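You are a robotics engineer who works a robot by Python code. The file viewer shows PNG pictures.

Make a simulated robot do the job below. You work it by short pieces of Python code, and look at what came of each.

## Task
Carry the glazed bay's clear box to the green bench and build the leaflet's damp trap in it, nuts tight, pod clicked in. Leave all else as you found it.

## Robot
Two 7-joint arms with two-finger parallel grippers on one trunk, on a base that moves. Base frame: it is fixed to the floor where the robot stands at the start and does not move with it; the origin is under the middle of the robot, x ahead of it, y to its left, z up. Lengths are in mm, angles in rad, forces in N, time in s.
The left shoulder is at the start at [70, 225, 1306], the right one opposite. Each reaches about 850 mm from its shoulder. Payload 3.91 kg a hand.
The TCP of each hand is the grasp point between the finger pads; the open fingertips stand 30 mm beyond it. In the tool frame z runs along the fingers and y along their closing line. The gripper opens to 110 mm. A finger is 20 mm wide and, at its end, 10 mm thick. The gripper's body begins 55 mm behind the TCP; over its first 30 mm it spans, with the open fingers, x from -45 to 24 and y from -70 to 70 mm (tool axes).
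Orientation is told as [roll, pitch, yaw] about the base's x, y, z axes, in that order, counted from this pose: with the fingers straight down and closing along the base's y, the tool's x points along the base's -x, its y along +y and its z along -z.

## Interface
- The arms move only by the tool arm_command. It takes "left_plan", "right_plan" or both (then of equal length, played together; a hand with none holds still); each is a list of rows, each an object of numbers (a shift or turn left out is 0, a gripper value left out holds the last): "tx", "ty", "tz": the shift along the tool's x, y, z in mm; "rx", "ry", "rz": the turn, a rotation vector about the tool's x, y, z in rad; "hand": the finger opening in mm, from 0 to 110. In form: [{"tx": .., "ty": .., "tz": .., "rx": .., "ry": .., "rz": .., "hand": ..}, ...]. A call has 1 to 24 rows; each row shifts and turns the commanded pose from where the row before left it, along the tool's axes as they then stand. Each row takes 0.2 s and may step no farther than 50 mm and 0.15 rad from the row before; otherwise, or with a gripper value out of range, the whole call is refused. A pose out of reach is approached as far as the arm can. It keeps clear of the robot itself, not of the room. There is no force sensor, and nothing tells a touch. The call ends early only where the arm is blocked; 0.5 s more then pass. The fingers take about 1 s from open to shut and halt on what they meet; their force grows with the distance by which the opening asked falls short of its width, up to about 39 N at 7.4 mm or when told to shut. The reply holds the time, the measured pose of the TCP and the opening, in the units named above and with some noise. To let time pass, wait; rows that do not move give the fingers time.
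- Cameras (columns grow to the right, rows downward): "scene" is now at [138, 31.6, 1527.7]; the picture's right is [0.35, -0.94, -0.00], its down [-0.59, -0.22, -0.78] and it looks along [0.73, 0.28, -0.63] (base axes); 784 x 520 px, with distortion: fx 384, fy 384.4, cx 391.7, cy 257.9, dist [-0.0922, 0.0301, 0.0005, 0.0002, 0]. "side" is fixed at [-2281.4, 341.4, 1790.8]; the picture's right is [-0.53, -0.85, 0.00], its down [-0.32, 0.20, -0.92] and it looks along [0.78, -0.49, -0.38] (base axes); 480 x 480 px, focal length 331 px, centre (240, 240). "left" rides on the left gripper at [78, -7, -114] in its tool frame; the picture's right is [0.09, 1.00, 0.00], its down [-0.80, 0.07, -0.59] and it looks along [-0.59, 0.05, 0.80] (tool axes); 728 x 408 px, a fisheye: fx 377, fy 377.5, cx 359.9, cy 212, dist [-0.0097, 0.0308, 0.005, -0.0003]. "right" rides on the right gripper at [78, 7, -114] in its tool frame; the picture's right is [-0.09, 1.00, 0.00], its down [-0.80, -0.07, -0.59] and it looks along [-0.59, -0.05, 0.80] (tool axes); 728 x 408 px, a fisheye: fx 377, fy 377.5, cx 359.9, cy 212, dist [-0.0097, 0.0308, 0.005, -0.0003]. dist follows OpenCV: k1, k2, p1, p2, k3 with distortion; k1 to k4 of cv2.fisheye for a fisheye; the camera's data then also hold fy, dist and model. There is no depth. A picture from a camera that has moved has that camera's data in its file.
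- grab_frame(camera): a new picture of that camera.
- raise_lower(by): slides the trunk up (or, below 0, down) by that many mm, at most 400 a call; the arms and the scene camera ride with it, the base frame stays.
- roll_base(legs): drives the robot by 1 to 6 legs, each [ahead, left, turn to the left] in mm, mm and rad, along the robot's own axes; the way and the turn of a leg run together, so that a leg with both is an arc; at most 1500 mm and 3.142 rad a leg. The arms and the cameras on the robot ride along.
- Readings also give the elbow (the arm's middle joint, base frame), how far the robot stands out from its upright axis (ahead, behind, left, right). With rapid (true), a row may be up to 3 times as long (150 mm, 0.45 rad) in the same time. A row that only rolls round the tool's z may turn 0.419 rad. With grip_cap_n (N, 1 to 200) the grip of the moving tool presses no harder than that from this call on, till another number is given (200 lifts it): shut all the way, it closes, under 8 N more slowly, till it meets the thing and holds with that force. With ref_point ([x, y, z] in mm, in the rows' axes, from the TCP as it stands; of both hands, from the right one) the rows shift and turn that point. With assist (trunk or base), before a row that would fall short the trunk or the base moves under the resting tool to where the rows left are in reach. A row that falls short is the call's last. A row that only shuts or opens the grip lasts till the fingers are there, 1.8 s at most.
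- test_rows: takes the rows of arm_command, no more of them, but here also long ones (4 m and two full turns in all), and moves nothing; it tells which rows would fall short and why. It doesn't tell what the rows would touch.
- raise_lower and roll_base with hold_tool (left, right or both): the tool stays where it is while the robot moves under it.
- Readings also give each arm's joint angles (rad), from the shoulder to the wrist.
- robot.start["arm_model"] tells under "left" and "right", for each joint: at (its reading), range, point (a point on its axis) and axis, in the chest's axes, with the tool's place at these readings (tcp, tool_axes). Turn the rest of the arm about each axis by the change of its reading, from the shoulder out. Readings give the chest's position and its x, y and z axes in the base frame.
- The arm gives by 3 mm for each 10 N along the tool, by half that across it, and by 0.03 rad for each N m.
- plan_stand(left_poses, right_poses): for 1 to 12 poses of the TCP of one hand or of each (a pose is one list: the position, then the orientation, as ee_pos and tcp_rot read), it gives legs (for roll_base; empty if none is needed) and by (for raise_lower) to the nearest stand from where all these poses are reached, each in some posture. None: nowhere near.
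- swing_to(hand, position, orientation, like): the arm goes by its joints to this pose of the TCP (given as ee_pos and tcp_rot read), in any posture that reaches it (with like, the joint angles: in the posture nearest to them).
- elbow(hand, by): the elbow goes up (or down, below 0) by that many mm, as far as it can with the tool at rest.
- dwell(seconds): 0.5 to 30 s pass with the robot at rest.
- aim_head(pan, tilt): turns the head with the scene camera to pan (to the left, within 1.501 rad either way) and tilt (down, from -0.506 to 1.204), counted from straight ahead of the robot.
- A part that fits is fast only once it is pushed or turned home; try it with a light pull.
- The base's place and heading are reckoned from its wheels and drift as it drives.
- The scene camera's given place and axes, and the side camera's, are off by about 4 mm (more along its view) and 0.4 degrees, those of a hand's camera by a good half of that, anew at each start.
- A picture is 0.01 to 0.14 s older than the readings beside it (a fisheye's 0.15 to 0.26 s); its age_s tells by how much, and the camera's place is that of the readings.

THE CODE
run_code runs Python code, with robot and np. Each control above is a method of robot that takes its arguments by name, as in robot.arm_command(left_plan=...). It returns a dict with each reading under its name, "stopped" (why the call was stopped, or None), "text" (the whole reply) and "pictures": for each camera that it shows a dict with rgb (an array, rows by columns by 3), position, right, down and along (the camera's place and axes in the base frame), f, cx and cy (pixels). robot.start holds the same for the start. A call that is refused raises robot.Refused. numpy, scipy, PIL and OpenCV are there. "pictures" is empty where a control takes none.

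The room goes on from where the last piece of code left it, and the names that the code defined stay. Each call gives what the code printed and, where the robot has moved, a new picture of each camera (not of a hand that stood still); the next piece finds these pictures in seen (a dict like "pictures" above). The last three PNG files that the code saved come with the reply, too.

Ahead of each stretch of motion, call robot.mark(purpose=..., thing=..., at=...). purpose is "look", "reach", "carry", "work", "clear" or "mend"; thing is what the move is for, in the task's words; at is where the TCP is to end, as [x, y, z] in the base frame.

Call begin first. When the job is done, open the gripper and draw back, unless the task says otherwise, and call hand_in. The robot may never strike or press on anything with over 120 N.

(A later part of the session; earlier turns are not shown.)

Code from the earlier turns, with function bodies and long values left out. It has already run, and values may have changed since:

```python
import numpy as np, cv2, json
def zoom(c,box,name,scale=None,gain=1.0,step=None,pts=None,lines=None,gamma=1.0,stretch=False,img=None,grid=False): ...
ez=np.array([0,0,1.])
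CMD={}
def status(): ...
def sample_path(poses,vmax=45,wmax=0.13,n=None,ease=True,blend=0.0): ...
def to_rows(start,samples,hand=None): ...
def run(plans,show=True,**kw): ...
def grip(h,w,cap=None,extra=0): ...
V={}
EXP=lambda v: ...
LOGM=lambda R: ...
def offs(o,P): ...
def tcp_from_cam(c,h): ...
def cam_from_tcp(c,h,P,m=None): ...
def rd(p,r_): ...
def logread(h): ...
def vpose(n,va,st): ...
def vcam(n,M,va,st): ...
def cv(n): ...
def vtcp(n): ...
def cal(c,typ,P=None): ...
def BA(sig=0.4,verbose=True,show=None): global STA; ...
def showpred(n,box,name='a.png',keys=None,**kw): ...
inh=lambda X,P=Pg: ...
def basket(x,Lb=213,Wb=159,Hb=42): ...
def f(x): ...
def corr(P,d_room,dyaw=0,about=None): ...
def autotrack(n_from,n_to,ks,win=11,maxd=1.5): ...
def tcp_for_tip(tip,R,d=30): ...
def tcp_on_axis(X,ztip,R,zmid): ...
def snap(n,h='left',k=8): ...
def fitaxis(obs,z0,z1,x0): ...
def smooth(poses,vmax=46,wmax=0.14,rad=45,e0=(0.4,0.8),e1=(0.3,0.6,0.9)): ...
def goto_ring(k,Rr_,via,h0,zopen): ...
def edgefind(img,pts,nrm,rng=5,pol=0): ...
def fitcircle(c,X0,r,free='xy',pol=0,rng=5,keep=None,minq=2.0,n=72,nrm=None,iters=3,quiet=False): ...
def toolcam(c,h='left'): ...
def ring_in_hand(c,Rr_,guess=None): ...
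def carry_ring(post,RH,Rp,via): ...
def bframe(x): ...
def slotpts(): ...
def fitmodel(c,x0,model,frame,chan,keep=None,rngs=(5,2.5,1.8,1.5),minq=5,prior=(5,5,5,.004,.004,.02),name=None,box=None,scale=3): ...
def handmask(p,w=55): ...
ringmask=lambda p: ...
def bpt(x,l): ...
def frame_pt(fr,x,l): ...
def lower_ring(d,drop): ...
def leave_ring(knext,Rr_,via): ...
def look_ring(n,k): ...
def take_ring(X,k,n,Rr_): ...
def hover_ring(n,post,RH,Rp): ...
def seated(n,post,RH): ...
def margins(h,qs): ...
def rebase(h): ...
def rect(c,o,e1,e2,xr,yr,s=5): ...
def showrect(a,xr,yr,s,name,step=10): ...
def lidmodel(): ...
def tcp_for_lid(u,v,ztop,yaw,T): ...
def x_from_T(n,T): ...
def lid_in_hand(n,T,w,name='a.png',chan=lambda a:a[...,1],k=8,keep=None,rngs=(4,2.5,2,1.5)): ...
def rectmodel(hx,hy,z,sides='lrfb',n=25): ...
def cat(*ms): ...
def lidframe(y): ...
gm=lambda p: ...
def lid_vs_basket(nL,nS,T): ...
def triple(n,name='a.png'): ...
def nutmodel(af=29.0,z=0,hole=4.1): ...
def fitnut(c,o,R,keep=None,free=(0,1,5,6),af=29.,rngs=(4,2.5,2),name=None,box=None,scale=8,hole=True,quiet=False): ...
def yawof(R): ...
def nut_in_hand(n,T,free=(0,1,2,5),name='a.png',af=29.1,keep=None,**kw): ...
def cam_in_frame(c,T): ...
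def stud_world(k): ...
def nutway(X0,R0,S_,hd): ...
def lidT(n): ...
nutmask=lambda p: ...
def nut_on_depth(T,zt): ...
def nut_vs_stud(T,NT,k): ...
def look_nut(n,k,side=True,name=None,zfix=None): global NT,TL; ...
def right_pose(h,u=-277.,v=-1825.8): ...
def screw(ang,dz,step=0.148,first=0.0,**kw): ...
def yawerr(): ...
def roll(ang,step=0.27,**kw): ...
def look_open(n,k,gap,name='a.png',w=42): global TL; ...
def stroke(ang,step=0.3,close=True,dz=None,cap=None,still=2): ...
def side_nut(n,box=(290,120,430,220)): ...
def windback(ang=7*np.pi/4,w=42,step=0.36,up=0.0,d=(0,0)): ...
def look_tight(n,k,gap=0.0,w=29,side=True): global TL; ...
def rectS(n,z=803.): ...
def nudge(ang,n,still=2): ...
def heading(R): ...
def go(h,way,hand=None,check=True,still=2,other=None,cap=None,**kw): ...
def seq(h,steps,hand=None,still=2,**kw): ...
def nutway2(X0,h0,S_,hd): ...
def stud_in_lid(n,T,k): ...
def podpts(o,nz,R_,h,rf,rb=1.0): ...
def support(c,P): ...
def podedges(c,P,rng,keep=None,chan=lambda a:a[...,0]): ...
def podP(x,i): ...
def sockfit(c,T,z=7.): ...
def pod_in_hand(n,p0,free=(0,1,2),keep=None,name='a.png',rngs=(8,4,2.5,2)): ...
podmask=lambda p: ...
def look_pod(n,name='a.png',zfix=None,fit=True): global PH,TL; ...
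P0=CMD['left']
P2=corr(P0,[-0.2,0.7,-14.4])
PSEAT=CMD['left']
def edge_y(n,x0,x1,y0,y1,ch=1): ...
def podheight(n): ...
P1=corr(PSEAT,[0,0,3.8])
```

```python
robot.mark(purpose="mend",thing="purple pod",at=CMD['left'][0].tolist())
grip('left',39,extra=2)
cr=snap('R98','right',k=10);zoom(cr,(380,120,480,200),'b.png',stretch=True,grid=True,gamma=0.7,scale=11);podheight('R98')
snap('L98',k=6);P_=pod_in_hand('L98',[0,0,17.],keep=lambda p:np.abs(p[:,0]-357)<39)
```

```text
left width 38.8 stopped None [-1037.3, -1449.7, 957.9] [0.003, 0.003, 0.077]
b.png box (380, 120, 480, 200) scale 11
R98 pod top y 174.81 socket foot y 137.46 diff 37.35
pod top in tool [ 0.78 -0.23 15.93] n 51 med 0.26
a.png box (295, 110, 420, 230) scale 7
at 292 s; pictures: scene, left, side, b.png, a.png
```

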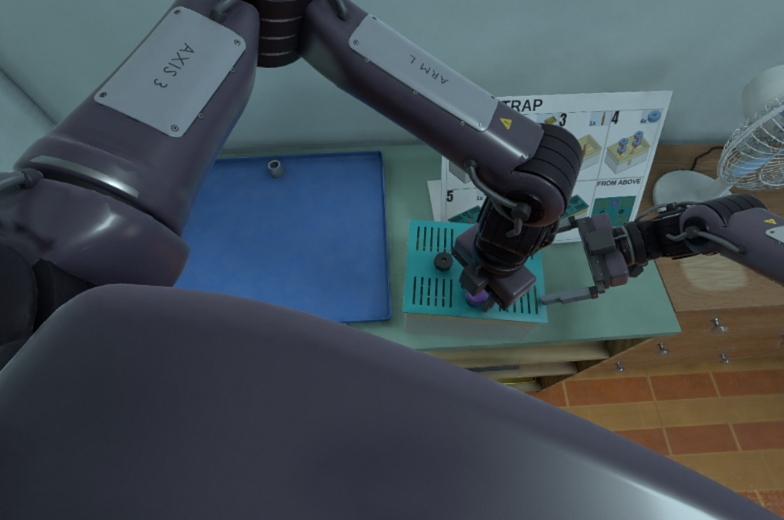

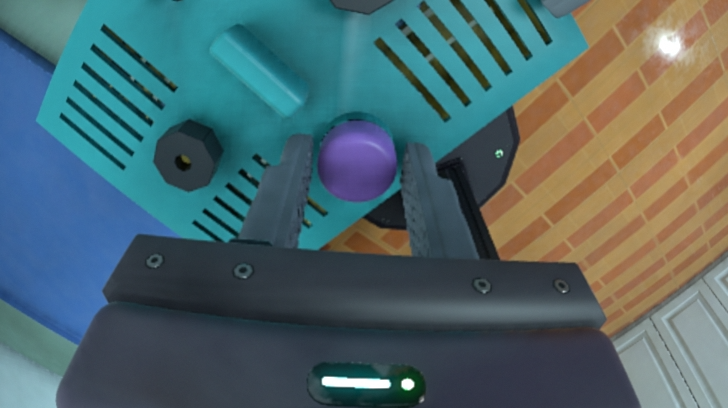

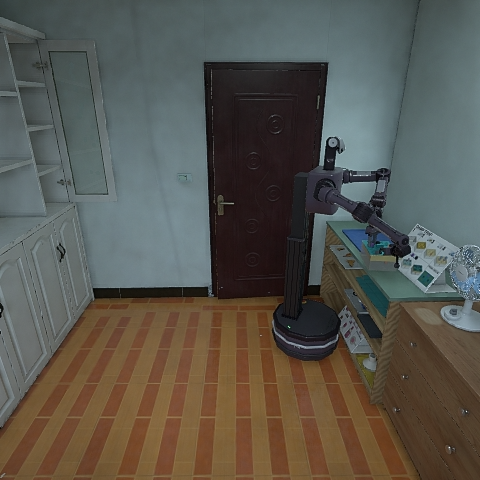

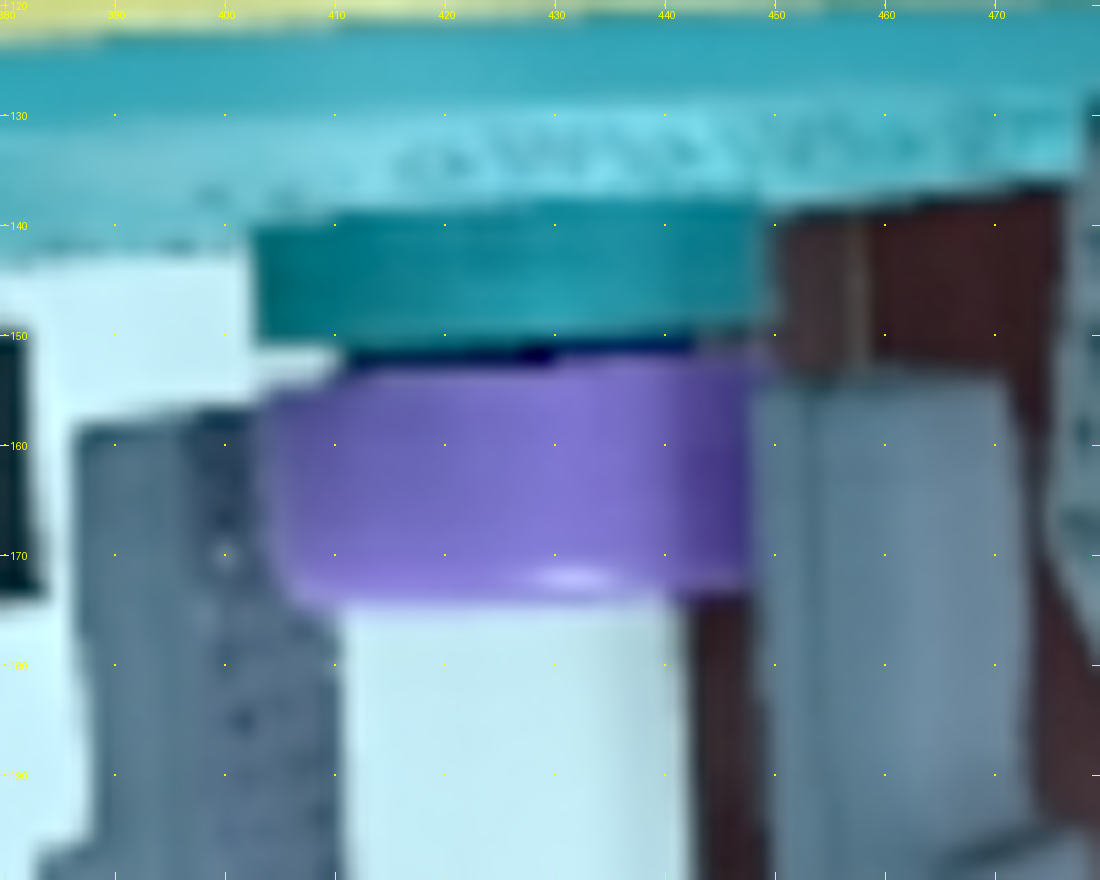

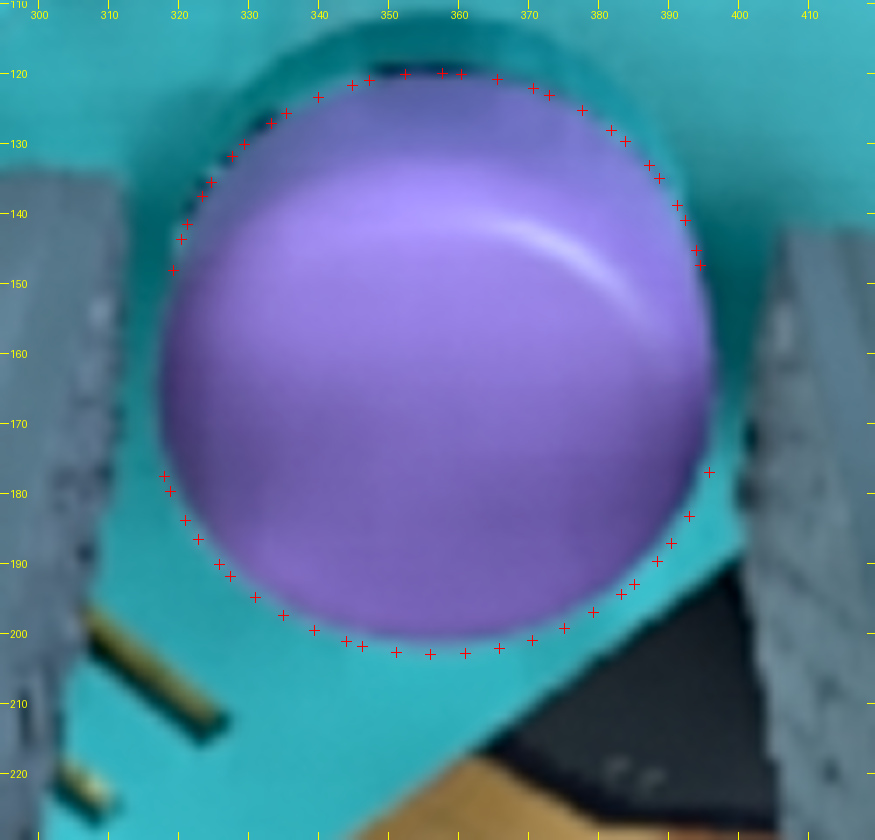

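```python
P0=CMD['left'];P1=corr(P0,[0,0,2.8]);P2=corr(P0,[0,0,2.8+9.0])
sm=sample_path([P1,P2],n=2,ease=False)
rows=to_rows(P0,[P1])+[{'tx':0.0},{'hand':0.0}]+to_rows(P1,sm)+[{'tx':0.0}]*3
robot.mark(purpose="mend",thing="purple pod",at=P2[0].tolist())
r=run({'left':(rows,[P2])})
PH=np.array([0.3,0,18.5]);d=look_pod('99',name=None);podheight('R99')
```

```text
left err [-0.87 -2.09  0.29] [0.003, 0.002, -0.006]
["left joints allow a turn about the tool's z of: [2.967, -3.491]"]
t 294.4 stopped None base [-722.7, -1242.6, -2.558] chest [-726.1, -1242.6, 1309.1] head [0.421, 1.08]
  left [-1037.2, -1450.7, 969.3] [0.003, 0.002, 0.075] w 31.2 q [1.71, 0.21, -1.96, 1.86, -1.18, 0.03, -0.44] elbow [-880.0, -1667.2, 1340.9]
  right [-1176.4, -1427.1, 939.3] [-0.004, -1.09, -0.523] w 110.2 q [1.4, 0.6, -2.06, 1.21, -0.57, 1.11, 0.46] elbow [-1201.0, -1100.3, 1256.1]
pod top in tool [ 1.05 -0.21 18.72] n 38 med 0.23
plug bottom rel socket top (lid axes) [-0.64 -0.66  3.35] tool axis [0.0004, -0.0047, 1.0]
lid world [ -168.81 -1831.46   916.69    -1.23     0.34  -122.15] TCP above lid 54.38 cmd z 969.01
b.png box (380, 120, 480, 200) scale 11
R99 pod top y 188.11 socket foot y 137.41 diff 50.7
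at 295 s; pictures: scene, left, side, b.png
```

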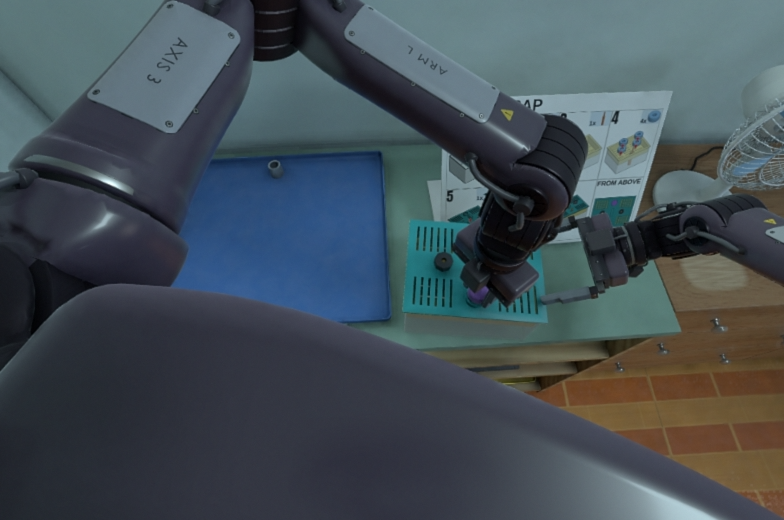

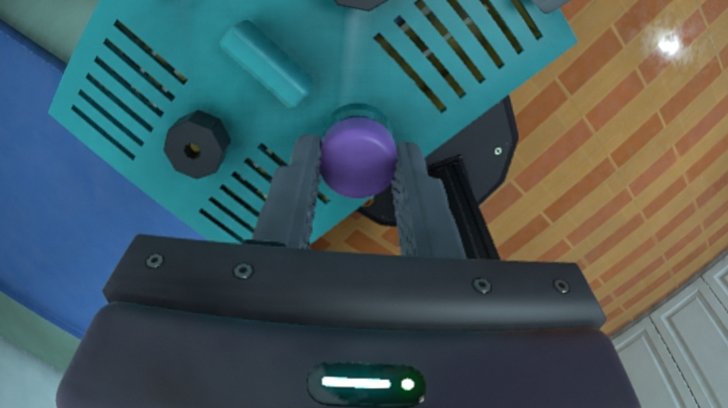

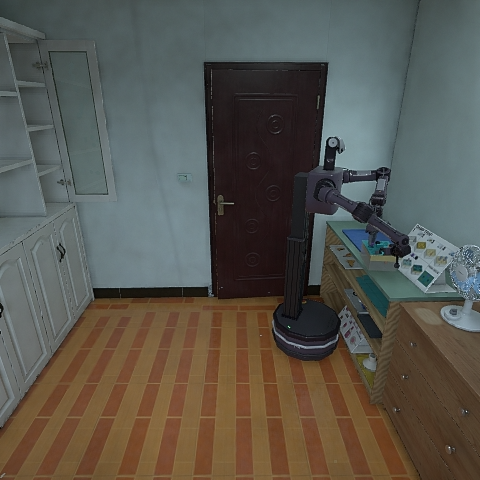

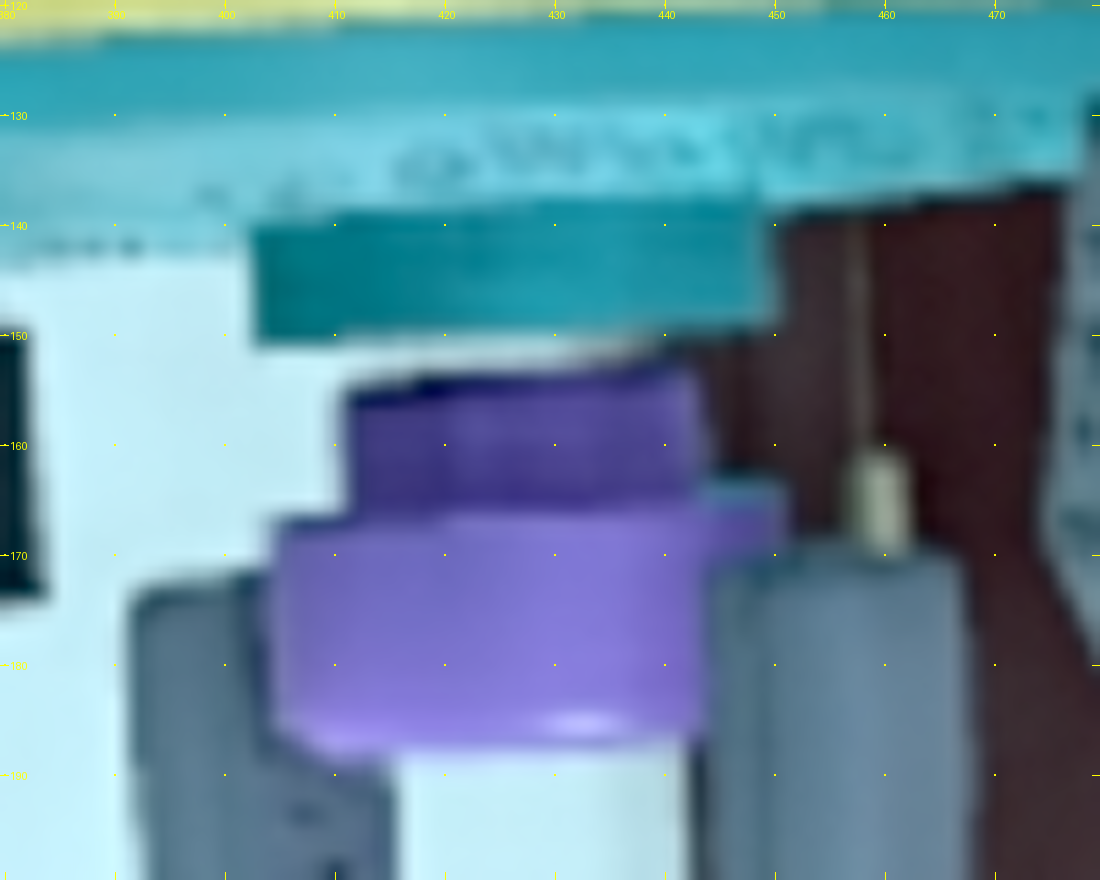

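```python
P0=CMD['left'];PSEAT=corr(P0,[0.3,0.2,-11.6]);P1=corr(P0,[0.3,0.2,-8.0]);P2=corr(PSEAT,[0,0,-8.5])
robot.mark(purpose="work",thing="purple pod (press it home)",at=PSEAT[0].tolist())
seq('left',[(P1,3),(P2,4)],still=3)
PH=np.array([0.5,0,18.]);d=look_pod('100',name=None);podheight('R100')
```

```text
left err [-0.23 -0.61  9.39] [0.001, 0.005, -0.004]
["left joints allow a turn about the tool's z of: [2.793, -3.491]"]
t 296.6 stopped None base [-722.6, -1242.6, -2.558] chest [-723.6, -1241.3, 1310.0] head [0.421, 1.08]
  left [-1036.2, -1449.2, 958.3] [0.001, 0.005, 0.077] w 31.1 q [1.68, 0.2, -1.98, 1.84, -1.17, 0.0, -0.46] elbow [-879.3, -1665.1, 1334.4]
  right [-1174.5, -1425.5, 937.9] [-0.006, -1.088, -0.521] w 110.2 q [1.4, 0.6, -2.06, 1.2, -0.57, 1.11, 0.46] elbow [-1199.8, -1102.3, 1257.0]
pod top in tool [ 1.7  -0.06 17.53] n 38 med 0.34
plug bottom rel socket top (lid axes) [-0.68 -0.7  -5.83] tool axis [0.0025, -0.0014, 1.0]
lid world [ -168.75 -1831.05   915.63    -1.35    -0.98  -121.21] TCP above lid 44.0 cmd z 948.91
b.png box (380, 120, 480, 200) scale 11
R100 pod top y 173.38 socket foot y 137.73 diff 35.65
at 297 s; pictures: scene, left, side, b.png
```

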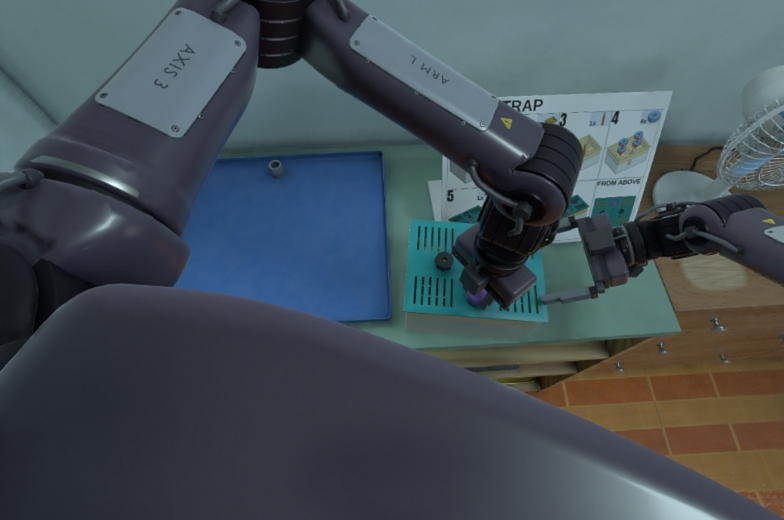

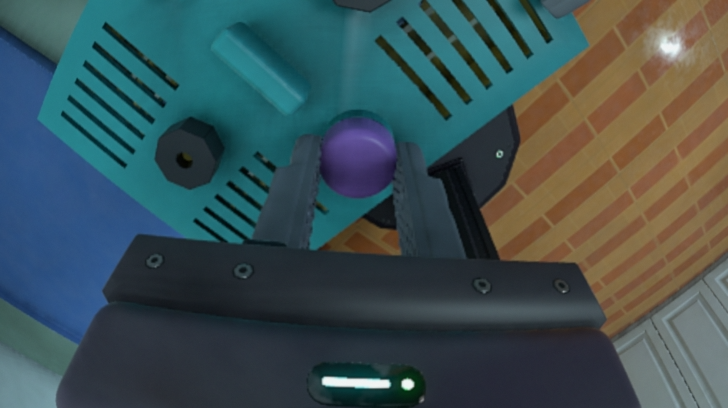

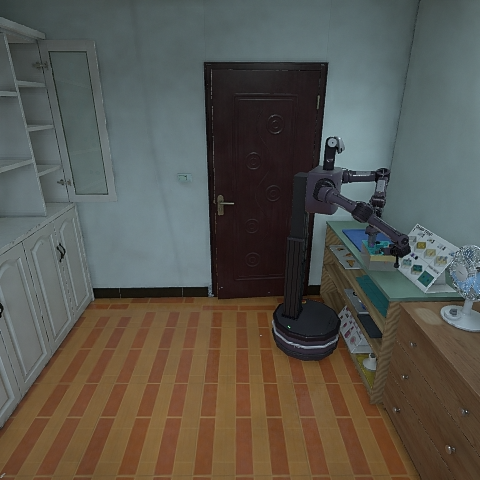

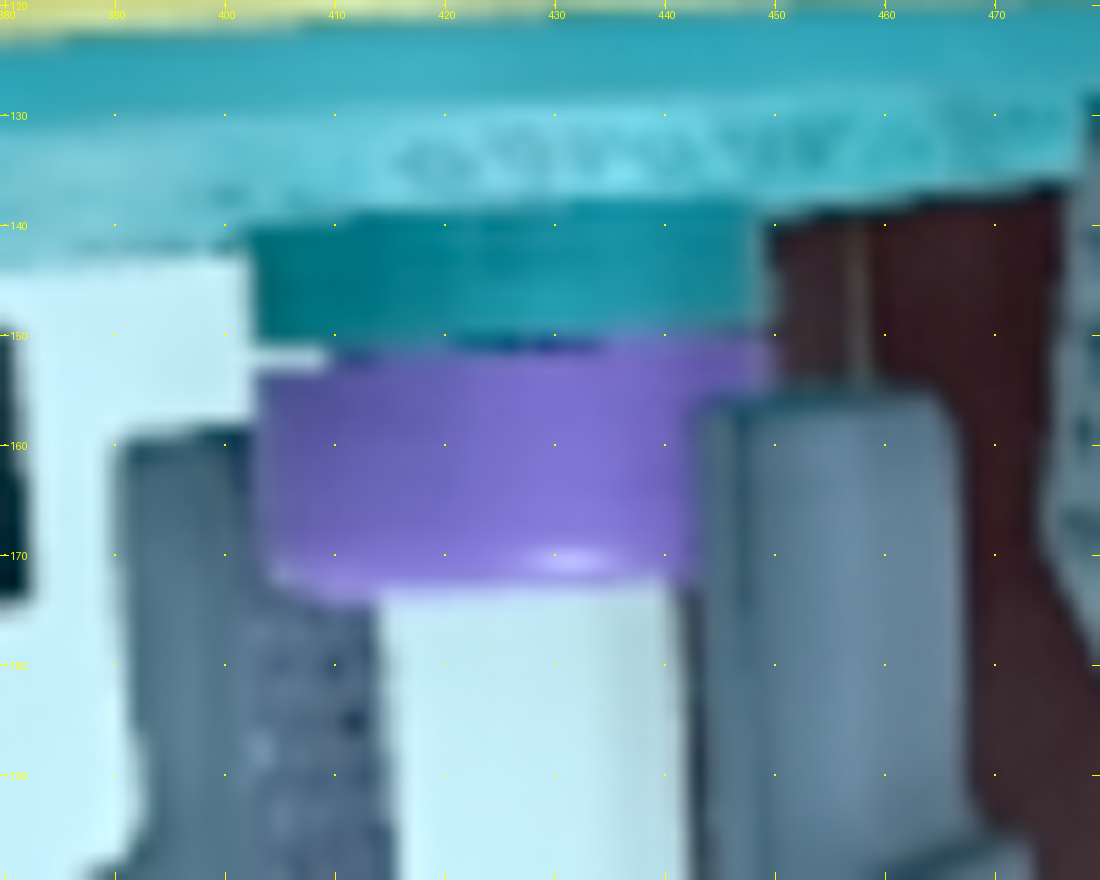

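```python
P0=CMD['left'];Pn=(np.r_[P0[0][:2],957.5],P0[1]);P1=(np.r_[P0[0][:2],959.4],P0[1])
robot.mark(purpose="work",thing="purple pod (light pull to check)",at=P1[0].tolist())
seq('left',[(Pn,3),(P1,2)],still=3)
d=look_pod('101',name=None);podheight('R101')
```

```text
left err [-0.33 -0.51 -0.9 ] [0.001, 0.003, -0.004]
["left joints allow a turn about the tool's z of: [2.967, -3.491]"]
t 298.3 stopped None base [-722.7, -1242.6, -2.558] chest [-727.3, -1243.4, 1308.4] head [0.421, 1.08]
  left [-1036.3, -1449.1, 958.5] [0.001, 0.003, 0.077] w 31.2 q [1.69, 0.2, -1.97, 1.85, -1.17, 0.0, -0.45] elbow [-880.3, -1665.3, 1334.8]
  right [-1175.8, -1427.1, 939.5] [-0.003, -1.089, -0.523] w 110.2 q [1.4, 0.61, -2.06, 1.21, -0.57, 1.1, 0.46] elbow [-1196.7, -1099.9, 1260.2]
pod top in tool [ 1.69 -0.07 17.57] n 38 med 0.25
plug bottom rel socket top (lid axes) [-0.65 -0.74 -5.83] tool axis [0.0023, -0.0032, 1.0]
lid world [ -168.86 -1830.86   915.71    -1.27    -1.33  -120.13] TCP above lid 44.04 cmd z 959.4
b.png box (380, 120, 480, 200) scale 11
R101 pod top y 172.91 socket foot y 137.41 diff 35.5
at 298 s; pictures: scene, side, b.png
```

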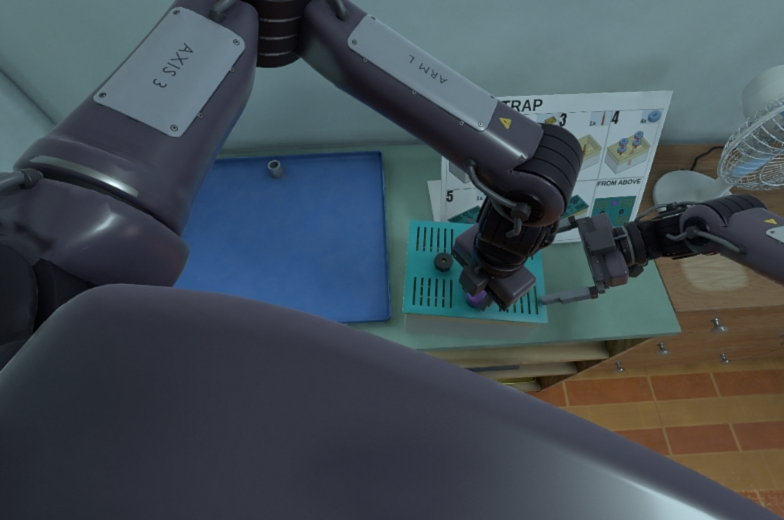

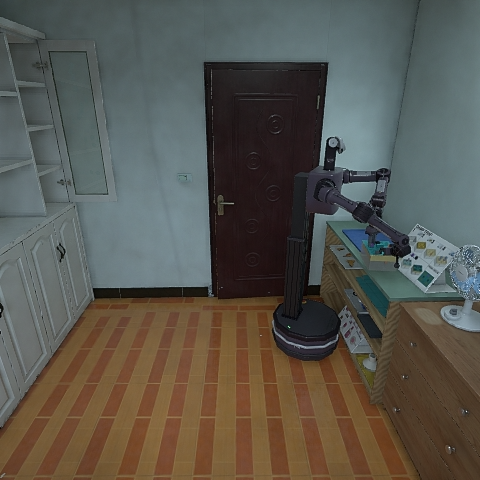

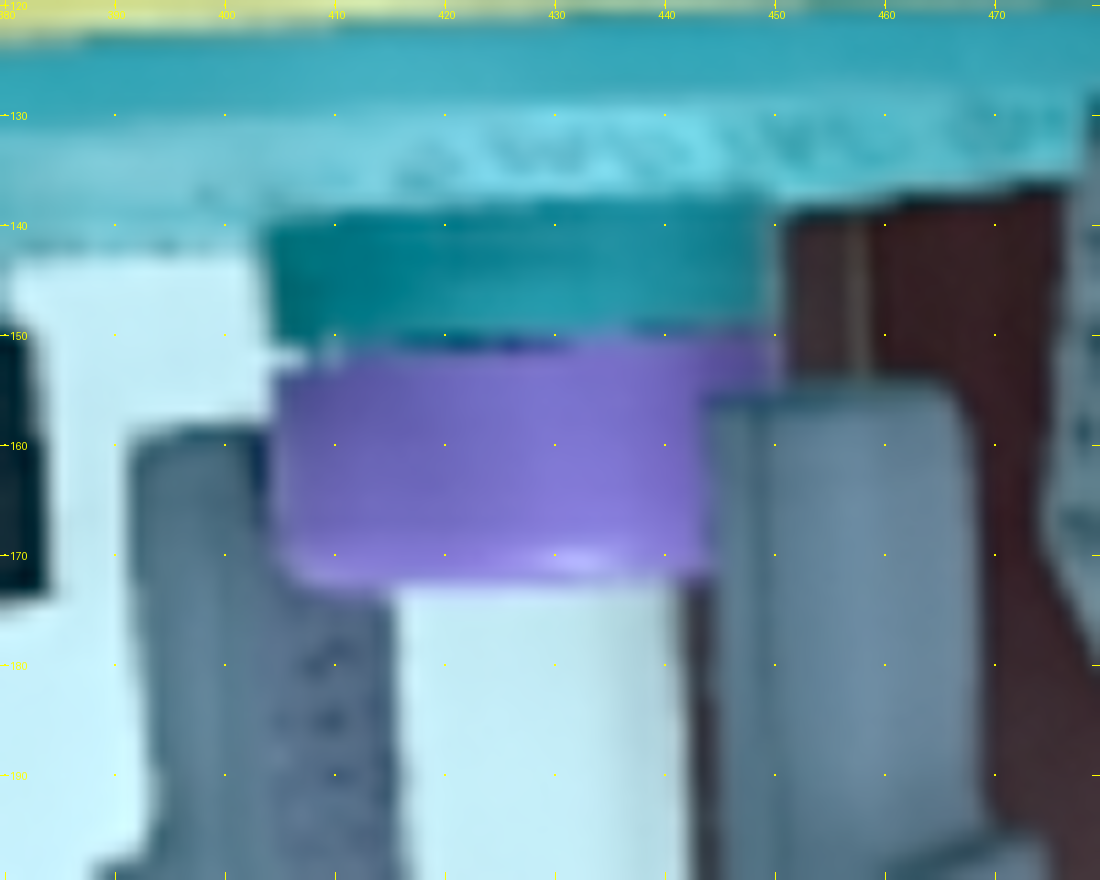

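```python
P0=CMD['left'];P1=corr(P0,[0,0,1.0])
seq('left',[(P1,1)],still=3)
d=look_pod('102',name=None);podheight('R102')
def lidedge(n): print(n,'lid edges',[edge_y(n,x0,x0+12,y0,y0+12) for x0,y0 in((236,140),(296,135),(456,130))])
for n in('R100','R101','R102'): lidedge(n)
```

```text
left err [ 0.17 -2.51  1.3 ] [0.003, 0.002, -0.006]
["left joints allow a turn about the tool's z of: [2.967, -3.491]"]
t 299.3 stopped None base [-722.6, -1242.6, -2.558] chest [-725.7, -1241.1, 1307.6] head [0.421, 1.08]
  left [-1035.8, -1451.1, 961.7] [0.003, 0.002, 0.075] w 31.2 q [1.69, 0.21, -1.97, 1.85, -1.18, 0.01, -0.45] elbow [-882.1, -1665.7, 1336.1]
  right [-1175.6, -1426.8, 939.5] [-0.003, -1.089, -0.523] w 110.2 q [1.4, 0.6, -2.06, 1.21, -0.57, 1.11, 0.46] elbow [-1199.3, -1100.8, 1256.2]
pod top in tool [ 1.61 -0.01 17.76] n 38 med 0.21
plug bottom rel socket top (lid axes) [-0.39 -0.36 -3.07] tool axis [0.0011, -0.0057, 1.0]
lid world [ -169.33 -1830.07   915.67    -1.19     0.71  -121.02] TCP above lid 47.0 cmd z 960.4
b.png box (380, 120, 480, 200) scale 11
R102 pod top y 177.15 socket foot y 137.53 diff 39.62
R100 lid edges [144.89, 138.44, 137.46]
R101 lid edges [144.76, 138.34, 137.23]
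R102 lid edges [144.68, 138.39, 137.31]
at 299 s; pictures: scene, side, b.png
```

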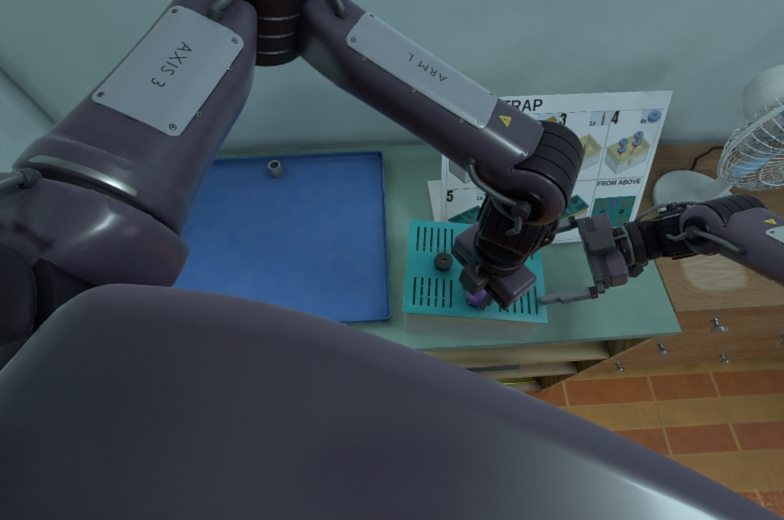

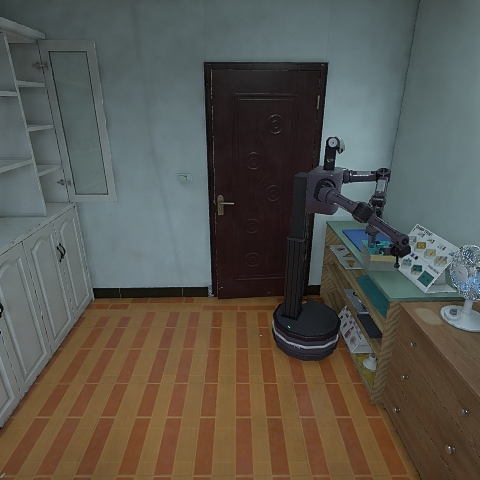

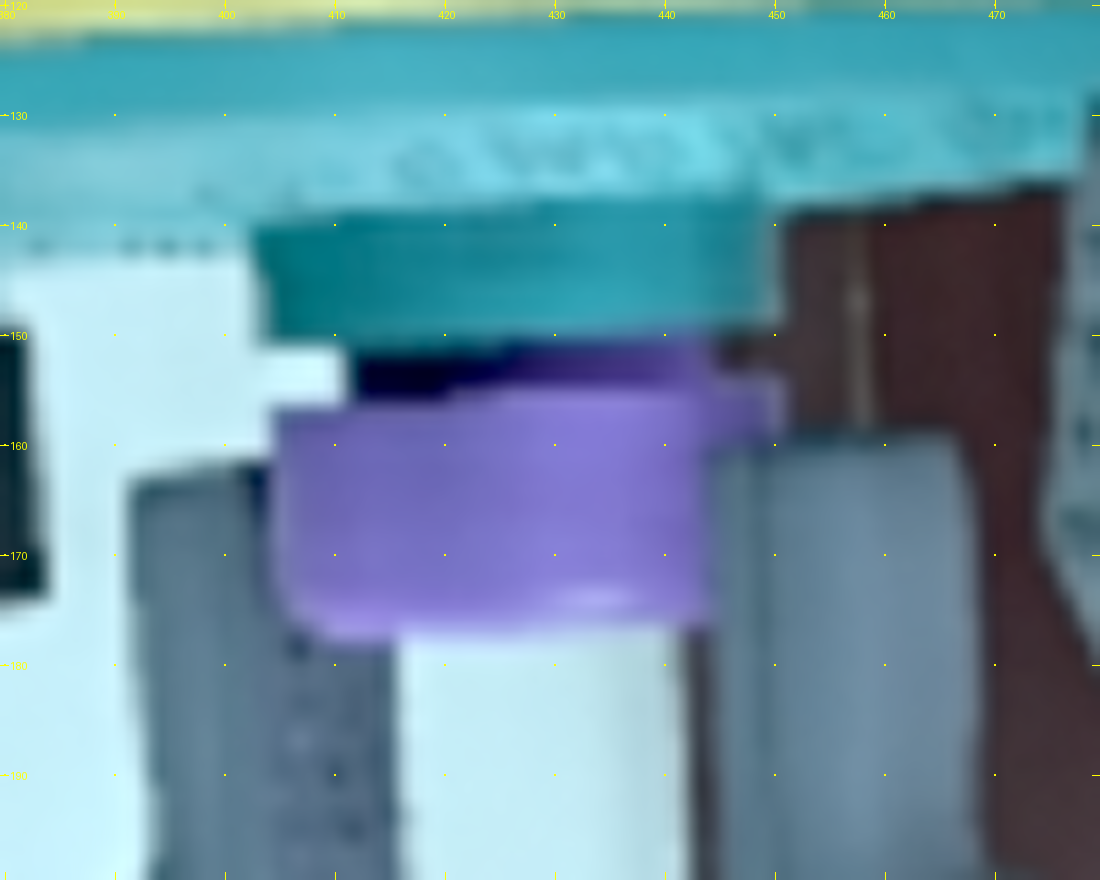

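```python
P0=CMD['left'];P1=corr(P0,[0,0,10.0])
robot.mark(purpose="mend",thing="purple pod",at=P1[0].tolist())
seq('left',[(P1,2)],still=3)
d=look_pod('103',name=None);podheight('R103')
```

```text
left err [ 0.47 -0.41  1.9 ] [0.003, 0.002, -0.006]
["left joints allow a turn about the tool's z of: [2.967, -3.491]"]
t 300.5 stopped None base [-722.7, -1242.6, -2.558] chest [-725.7, -1241.0, 1307.5] head [0.421, 1.08]
  left [-1035.5, -1449.0, 972.3] [0.003, 0.002, 0.075] w 31.2 q [1.71, 0.21, -1.96, 1.87, -1.19, 0.02, -0.44] elbow [-880.3, -1662.6, 1341.0]
  right [-1175.7, -1426.9, 939.5] [-0.003, -1.089, -0.523] w 110.2 q [1.4, 0.6, -2.06, 1.21, -0.57, 1.11, 0.46] elbow [-1199.3, -1100.8, 1256.2]
pod top in tool [ 1.4  -0.17 18.21] n 35 med 0.23
plug bottom rel socket top (lid axes) [-0.6   0.63  5.42] tool axis [0.0008, -0.004, 1.0]
lid world [ -169.05 -1829.99   916.81    -0.14    -1.01  -119.85] TCP above lid 55.93 cmd z 970.4
b.png box (380, 120, 480, 200) scale 11
R103 pod top y 189.86 socket foot y 137.41 diff 52.45
at 301 s; pictures: scene, left, side, b.png
```

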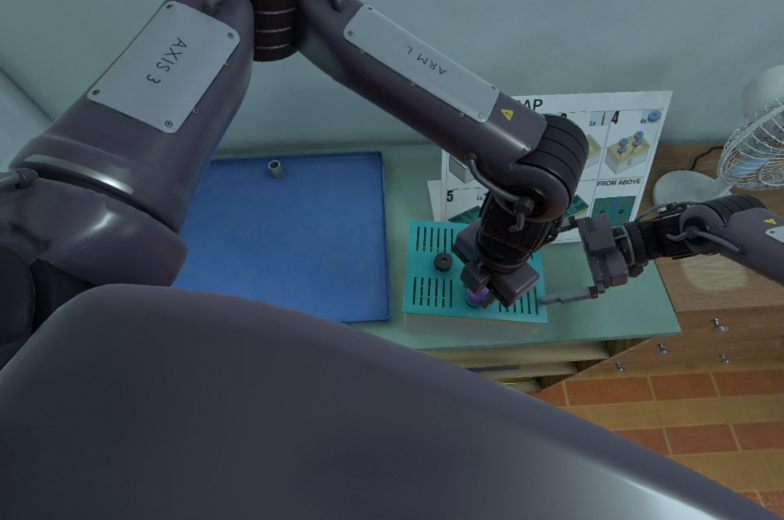

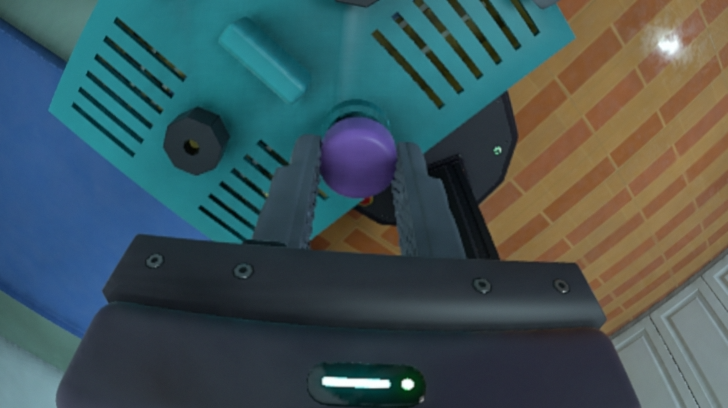

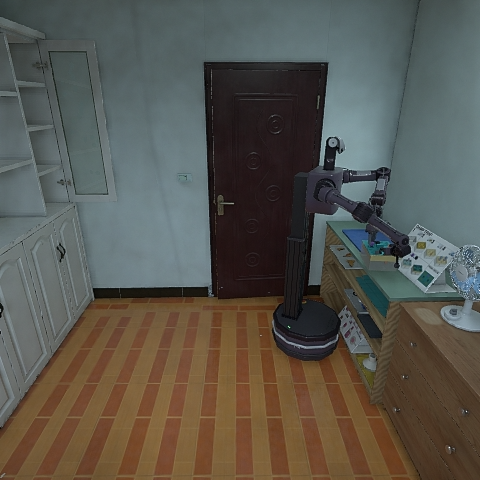

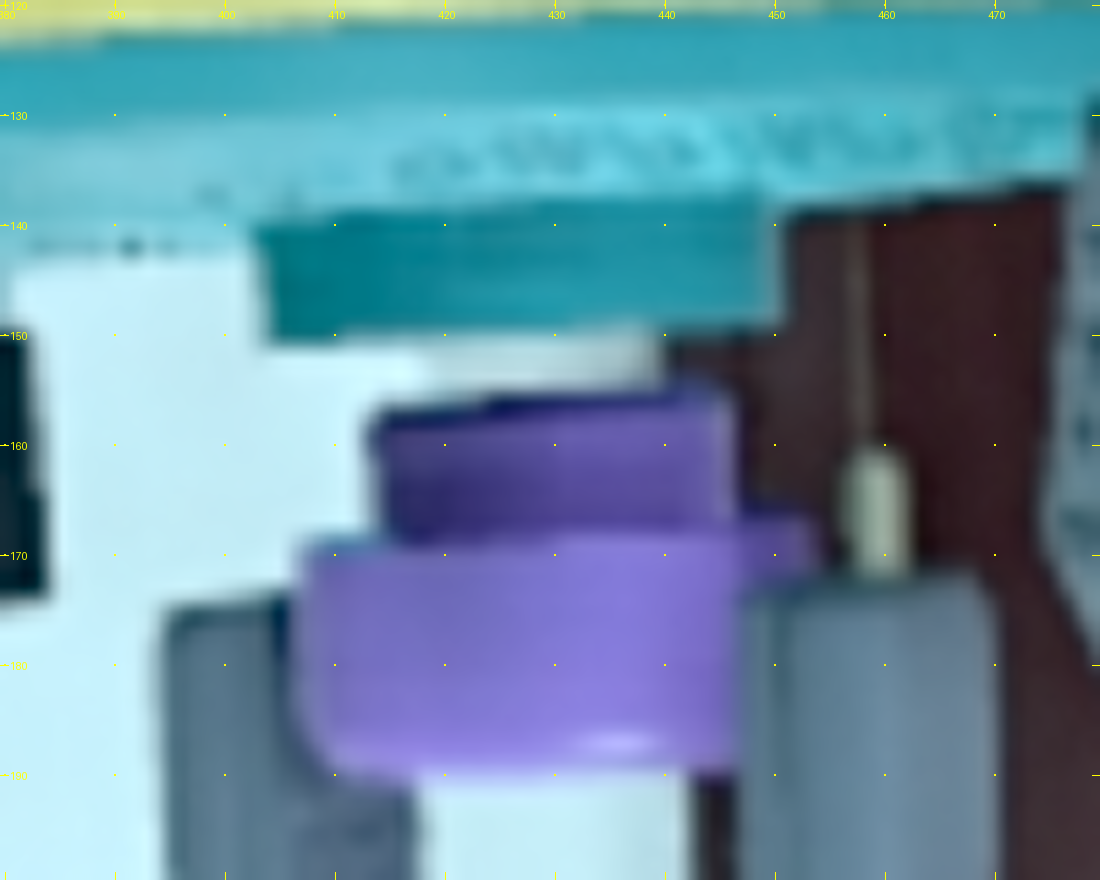

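```python
status()
print(CMD['left'])
print(CMD['right'])
print('P0' in globals(), P0 if 'P0' in globals() else None)
```

```text
t 300.5 stopped None base [-722.7, -1242.6, -2.558] chest [-725.7, -1241.0, 1307.5] head [0.421, 1.08]
  left [-1035.5, -1449.0, 972.3] [0.003, 0.002, 0.075] w 31.2 q [1.71, 0.21, -1.96, 1.87, -1.19, 0.02, -0.44] elbow [-880.3, -1662.6, 1341.0]
  right [-1175.7, -1426.9, 939.5] [-0.003, -1.089, -0.523] w 110.2 q [1.4, 0.6, -2.06, 1.21, -0.57, 1.11, 0.46] elbow [-1199.3, -1100.8, 1256.2]
(array([-1035.97, -1448.59,   970.4 ]), array([[-1.  , -0.08,  0.  ],
       [-0.08,  1.  ,  0.  ],
       [-0.  ,  0.  , -1.  ]]))
(array([-1177.09, -1426.44,   936.11]), array([[-0.41,  0.51,  0.76],
       [ 0.24,  0.86, -0.45],
       [-0.88, -0.  , -0.47]]))
True (array([-1035.97, -1448.59,   960.4 ]), array([[-1.  , -0.08,  0.  ],
       [-0.08,  1.  ,  0.  ],
       [-0.  ,  0.  , -1.  ]]))
at 301 s; pictures: none, as the robot has not moved
```

```python
Pc=corr(CMD['left'],[0,-0.9,-7.5])
Pp=corr(CMD['left'],[0,-0.9,-23.6])
print(Pc[0],Pp[0])
robot.mark(purpose='work',thing='pod',at=[float(x) for x in Pp[0]+[0,0,12]])
r=seq('left',[(Pc,3),(Pp,4)],still=3)
status()
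look_pod('104',name=None);podheight('R104')
```

```text
[-1036.43 -1449.37   962.9 ] [-1036.43 -1449.37   946.8 ]
left err [ 0.33 -1.23 12.1 ] [0.003, 0.002, -0.006]
["left joints allow a turn about the tool's z of: [2.793, -3.491]"]
t 302.7 stopped None base [-722.5, -1242.6, -2.558] chest [-720.6, -1240.4, 1309.7] head [0.421, 1.08]
  left [-1036.1, -1450.6, 958.9] [0.003, 0.002, 0.075] w 31.1 q [1.68, 0.2, -1.97, 1.83, -1.17, 0.01, -0.47] elbow [-877.1, -1662.5, 1334.6]
  right [-1173.8, -1424.7, 938.7] [-0.007, -1.085, -0.522] w 110.2 q [1.4, 0.6, -2.06, 1.2, -0.57, 1.11, 0.46] elbow [-1200.3, -1101.9, 1256.8]
t 302.7 stopped None base [-722.5, -1242.6, -2.558] chest [-720.6, -1240.4, 1309.7] head [0.421, 1.08]
  left [-1036.1, -1450.6, 958.9] [0.003, 0.002, 0.075] w 31.1 q [1.68, 0.2, -1.97, 1.83, -1.17, 0.01, -0.47] elbow [-877.1, -1662.5, 1334.6]
  right [-1173.8, -1424.7, 938.7] [-0.007, -1.085, -0.522] w 110.2 q [1.4, 0.6, -2.06, 1.2, -0.57, 1.11, 0.46] elbow [-1200.3, -1101.9, 1256.8]
pod top in tool [ 1.62 -0.07 17.68] n 38 med 0.32
plug bottom rel socket top (lid axes) [-0.59 -0.68 -5.94] tool axis [0.001, -0.0049, 1.0]
lid world [ -168.59 -1831.71   915.56    -1.48    -0.74  -120.96] TCP above lid 44.04 cmd z 946.8
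b.png box (380, 120, 480, 200) scale 11
R104 pod top y 173.52 socket foot y 138.14 diff 35.38
at 303 s; pictures: scene, left, side, b.png
```

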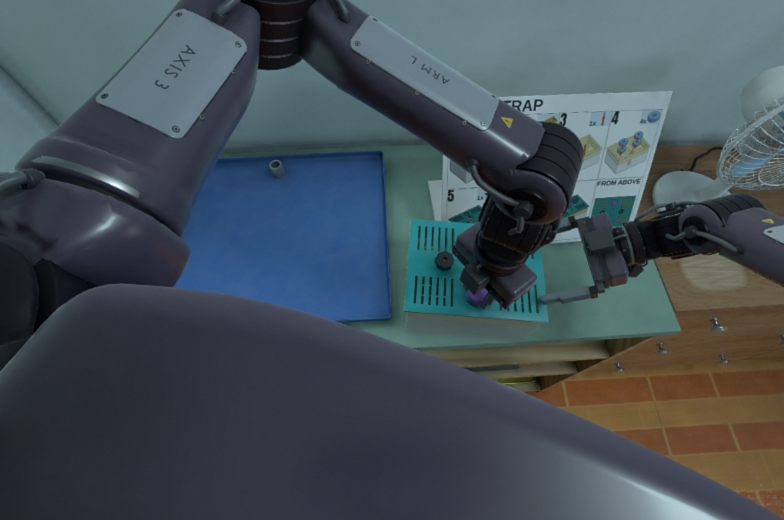

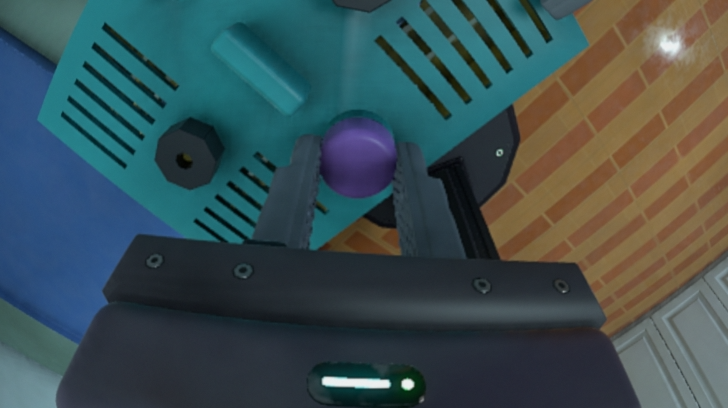

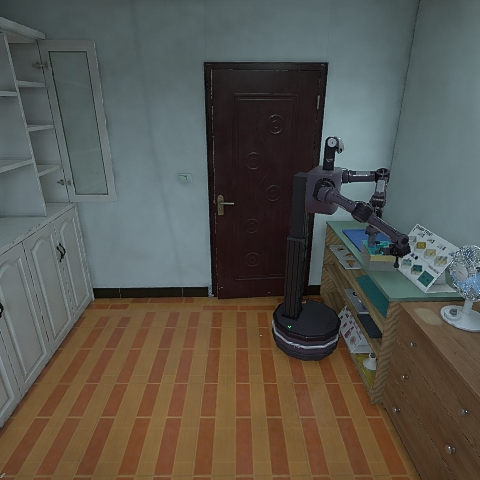

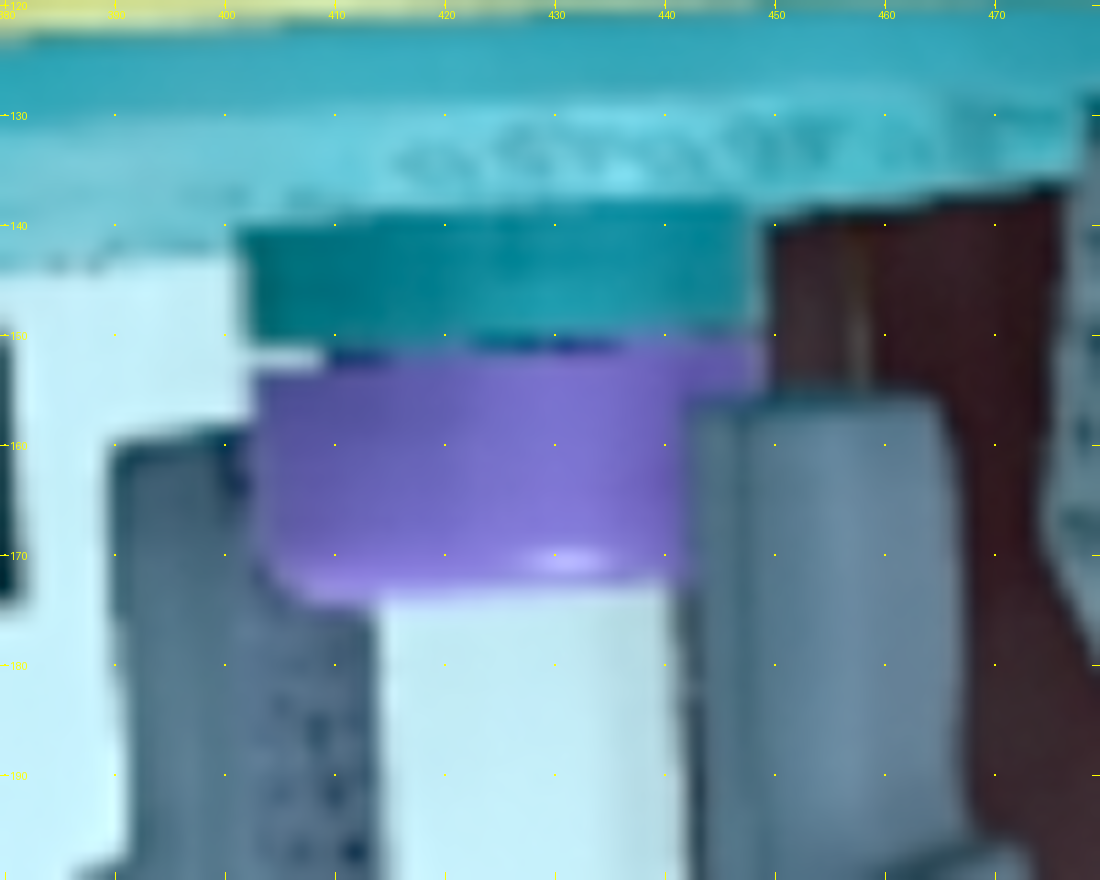

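```python
P1=(np.r_[CMD['left'][0][:2],957.6],CMD['left'][1])
P2=(np.r_[CMD['left'][0][:2],958.9],CMD['left'][1])
robot.mark(purpose='work',thing='pod',at=[float(x) for x in P2[0]])
r=seq('left',[(P1,3),(P2,2)],still=3)
look_pod('105',name=None);podheight('R105')
```

```text
left err [-0.67 -2.33  2.4 ] [0.003, 0.002, -0.006]
["left joints allow a turn about the tool's z of: [2.967, -3.491]"]
t 304.4 stopped None base [-722.7, -1242.6, -2.558] chest [-726.9, -1242.4, 1308.6] head [0.421, 1.08]
  left [-1037.1, -1451.7, 961.3] [0.003, 0.002, 0.075] w 31.2 q [1.69, 0.21, -1.97, 1.85, -1.18, 0.0, -0.46] elbow [-880.7, -1665.8, 1334.7]
  right [-1176.2, -1425.8, 938.8] [-0.003, -1.089, -0.524] w 110.2 q [1.4, 0.6, -2.06, 1.21, -0.57, 1.11, 0.46] elbow [-1200.8, -1100.7, 1255.5]
pod top in tool [ 1.83 -0.06 17.35] n 38 med 0.27
plug bottom rel socket top (lid axes) [-0.85 -1.31 -3.58] tool axis [0.0011, -0.0051, 1.0]
lid world [ -167.   -1830.58   915.33    -1.52     1.46  -120.58] TCP above lid 46.08 cmd z 958.9
b.png box (380, 120, 480, 200) scale 11
R105 pod top y 176.08 socket foot y 137.57 diff 38.51
at 304 s; pictures: scene, side, b.png
```

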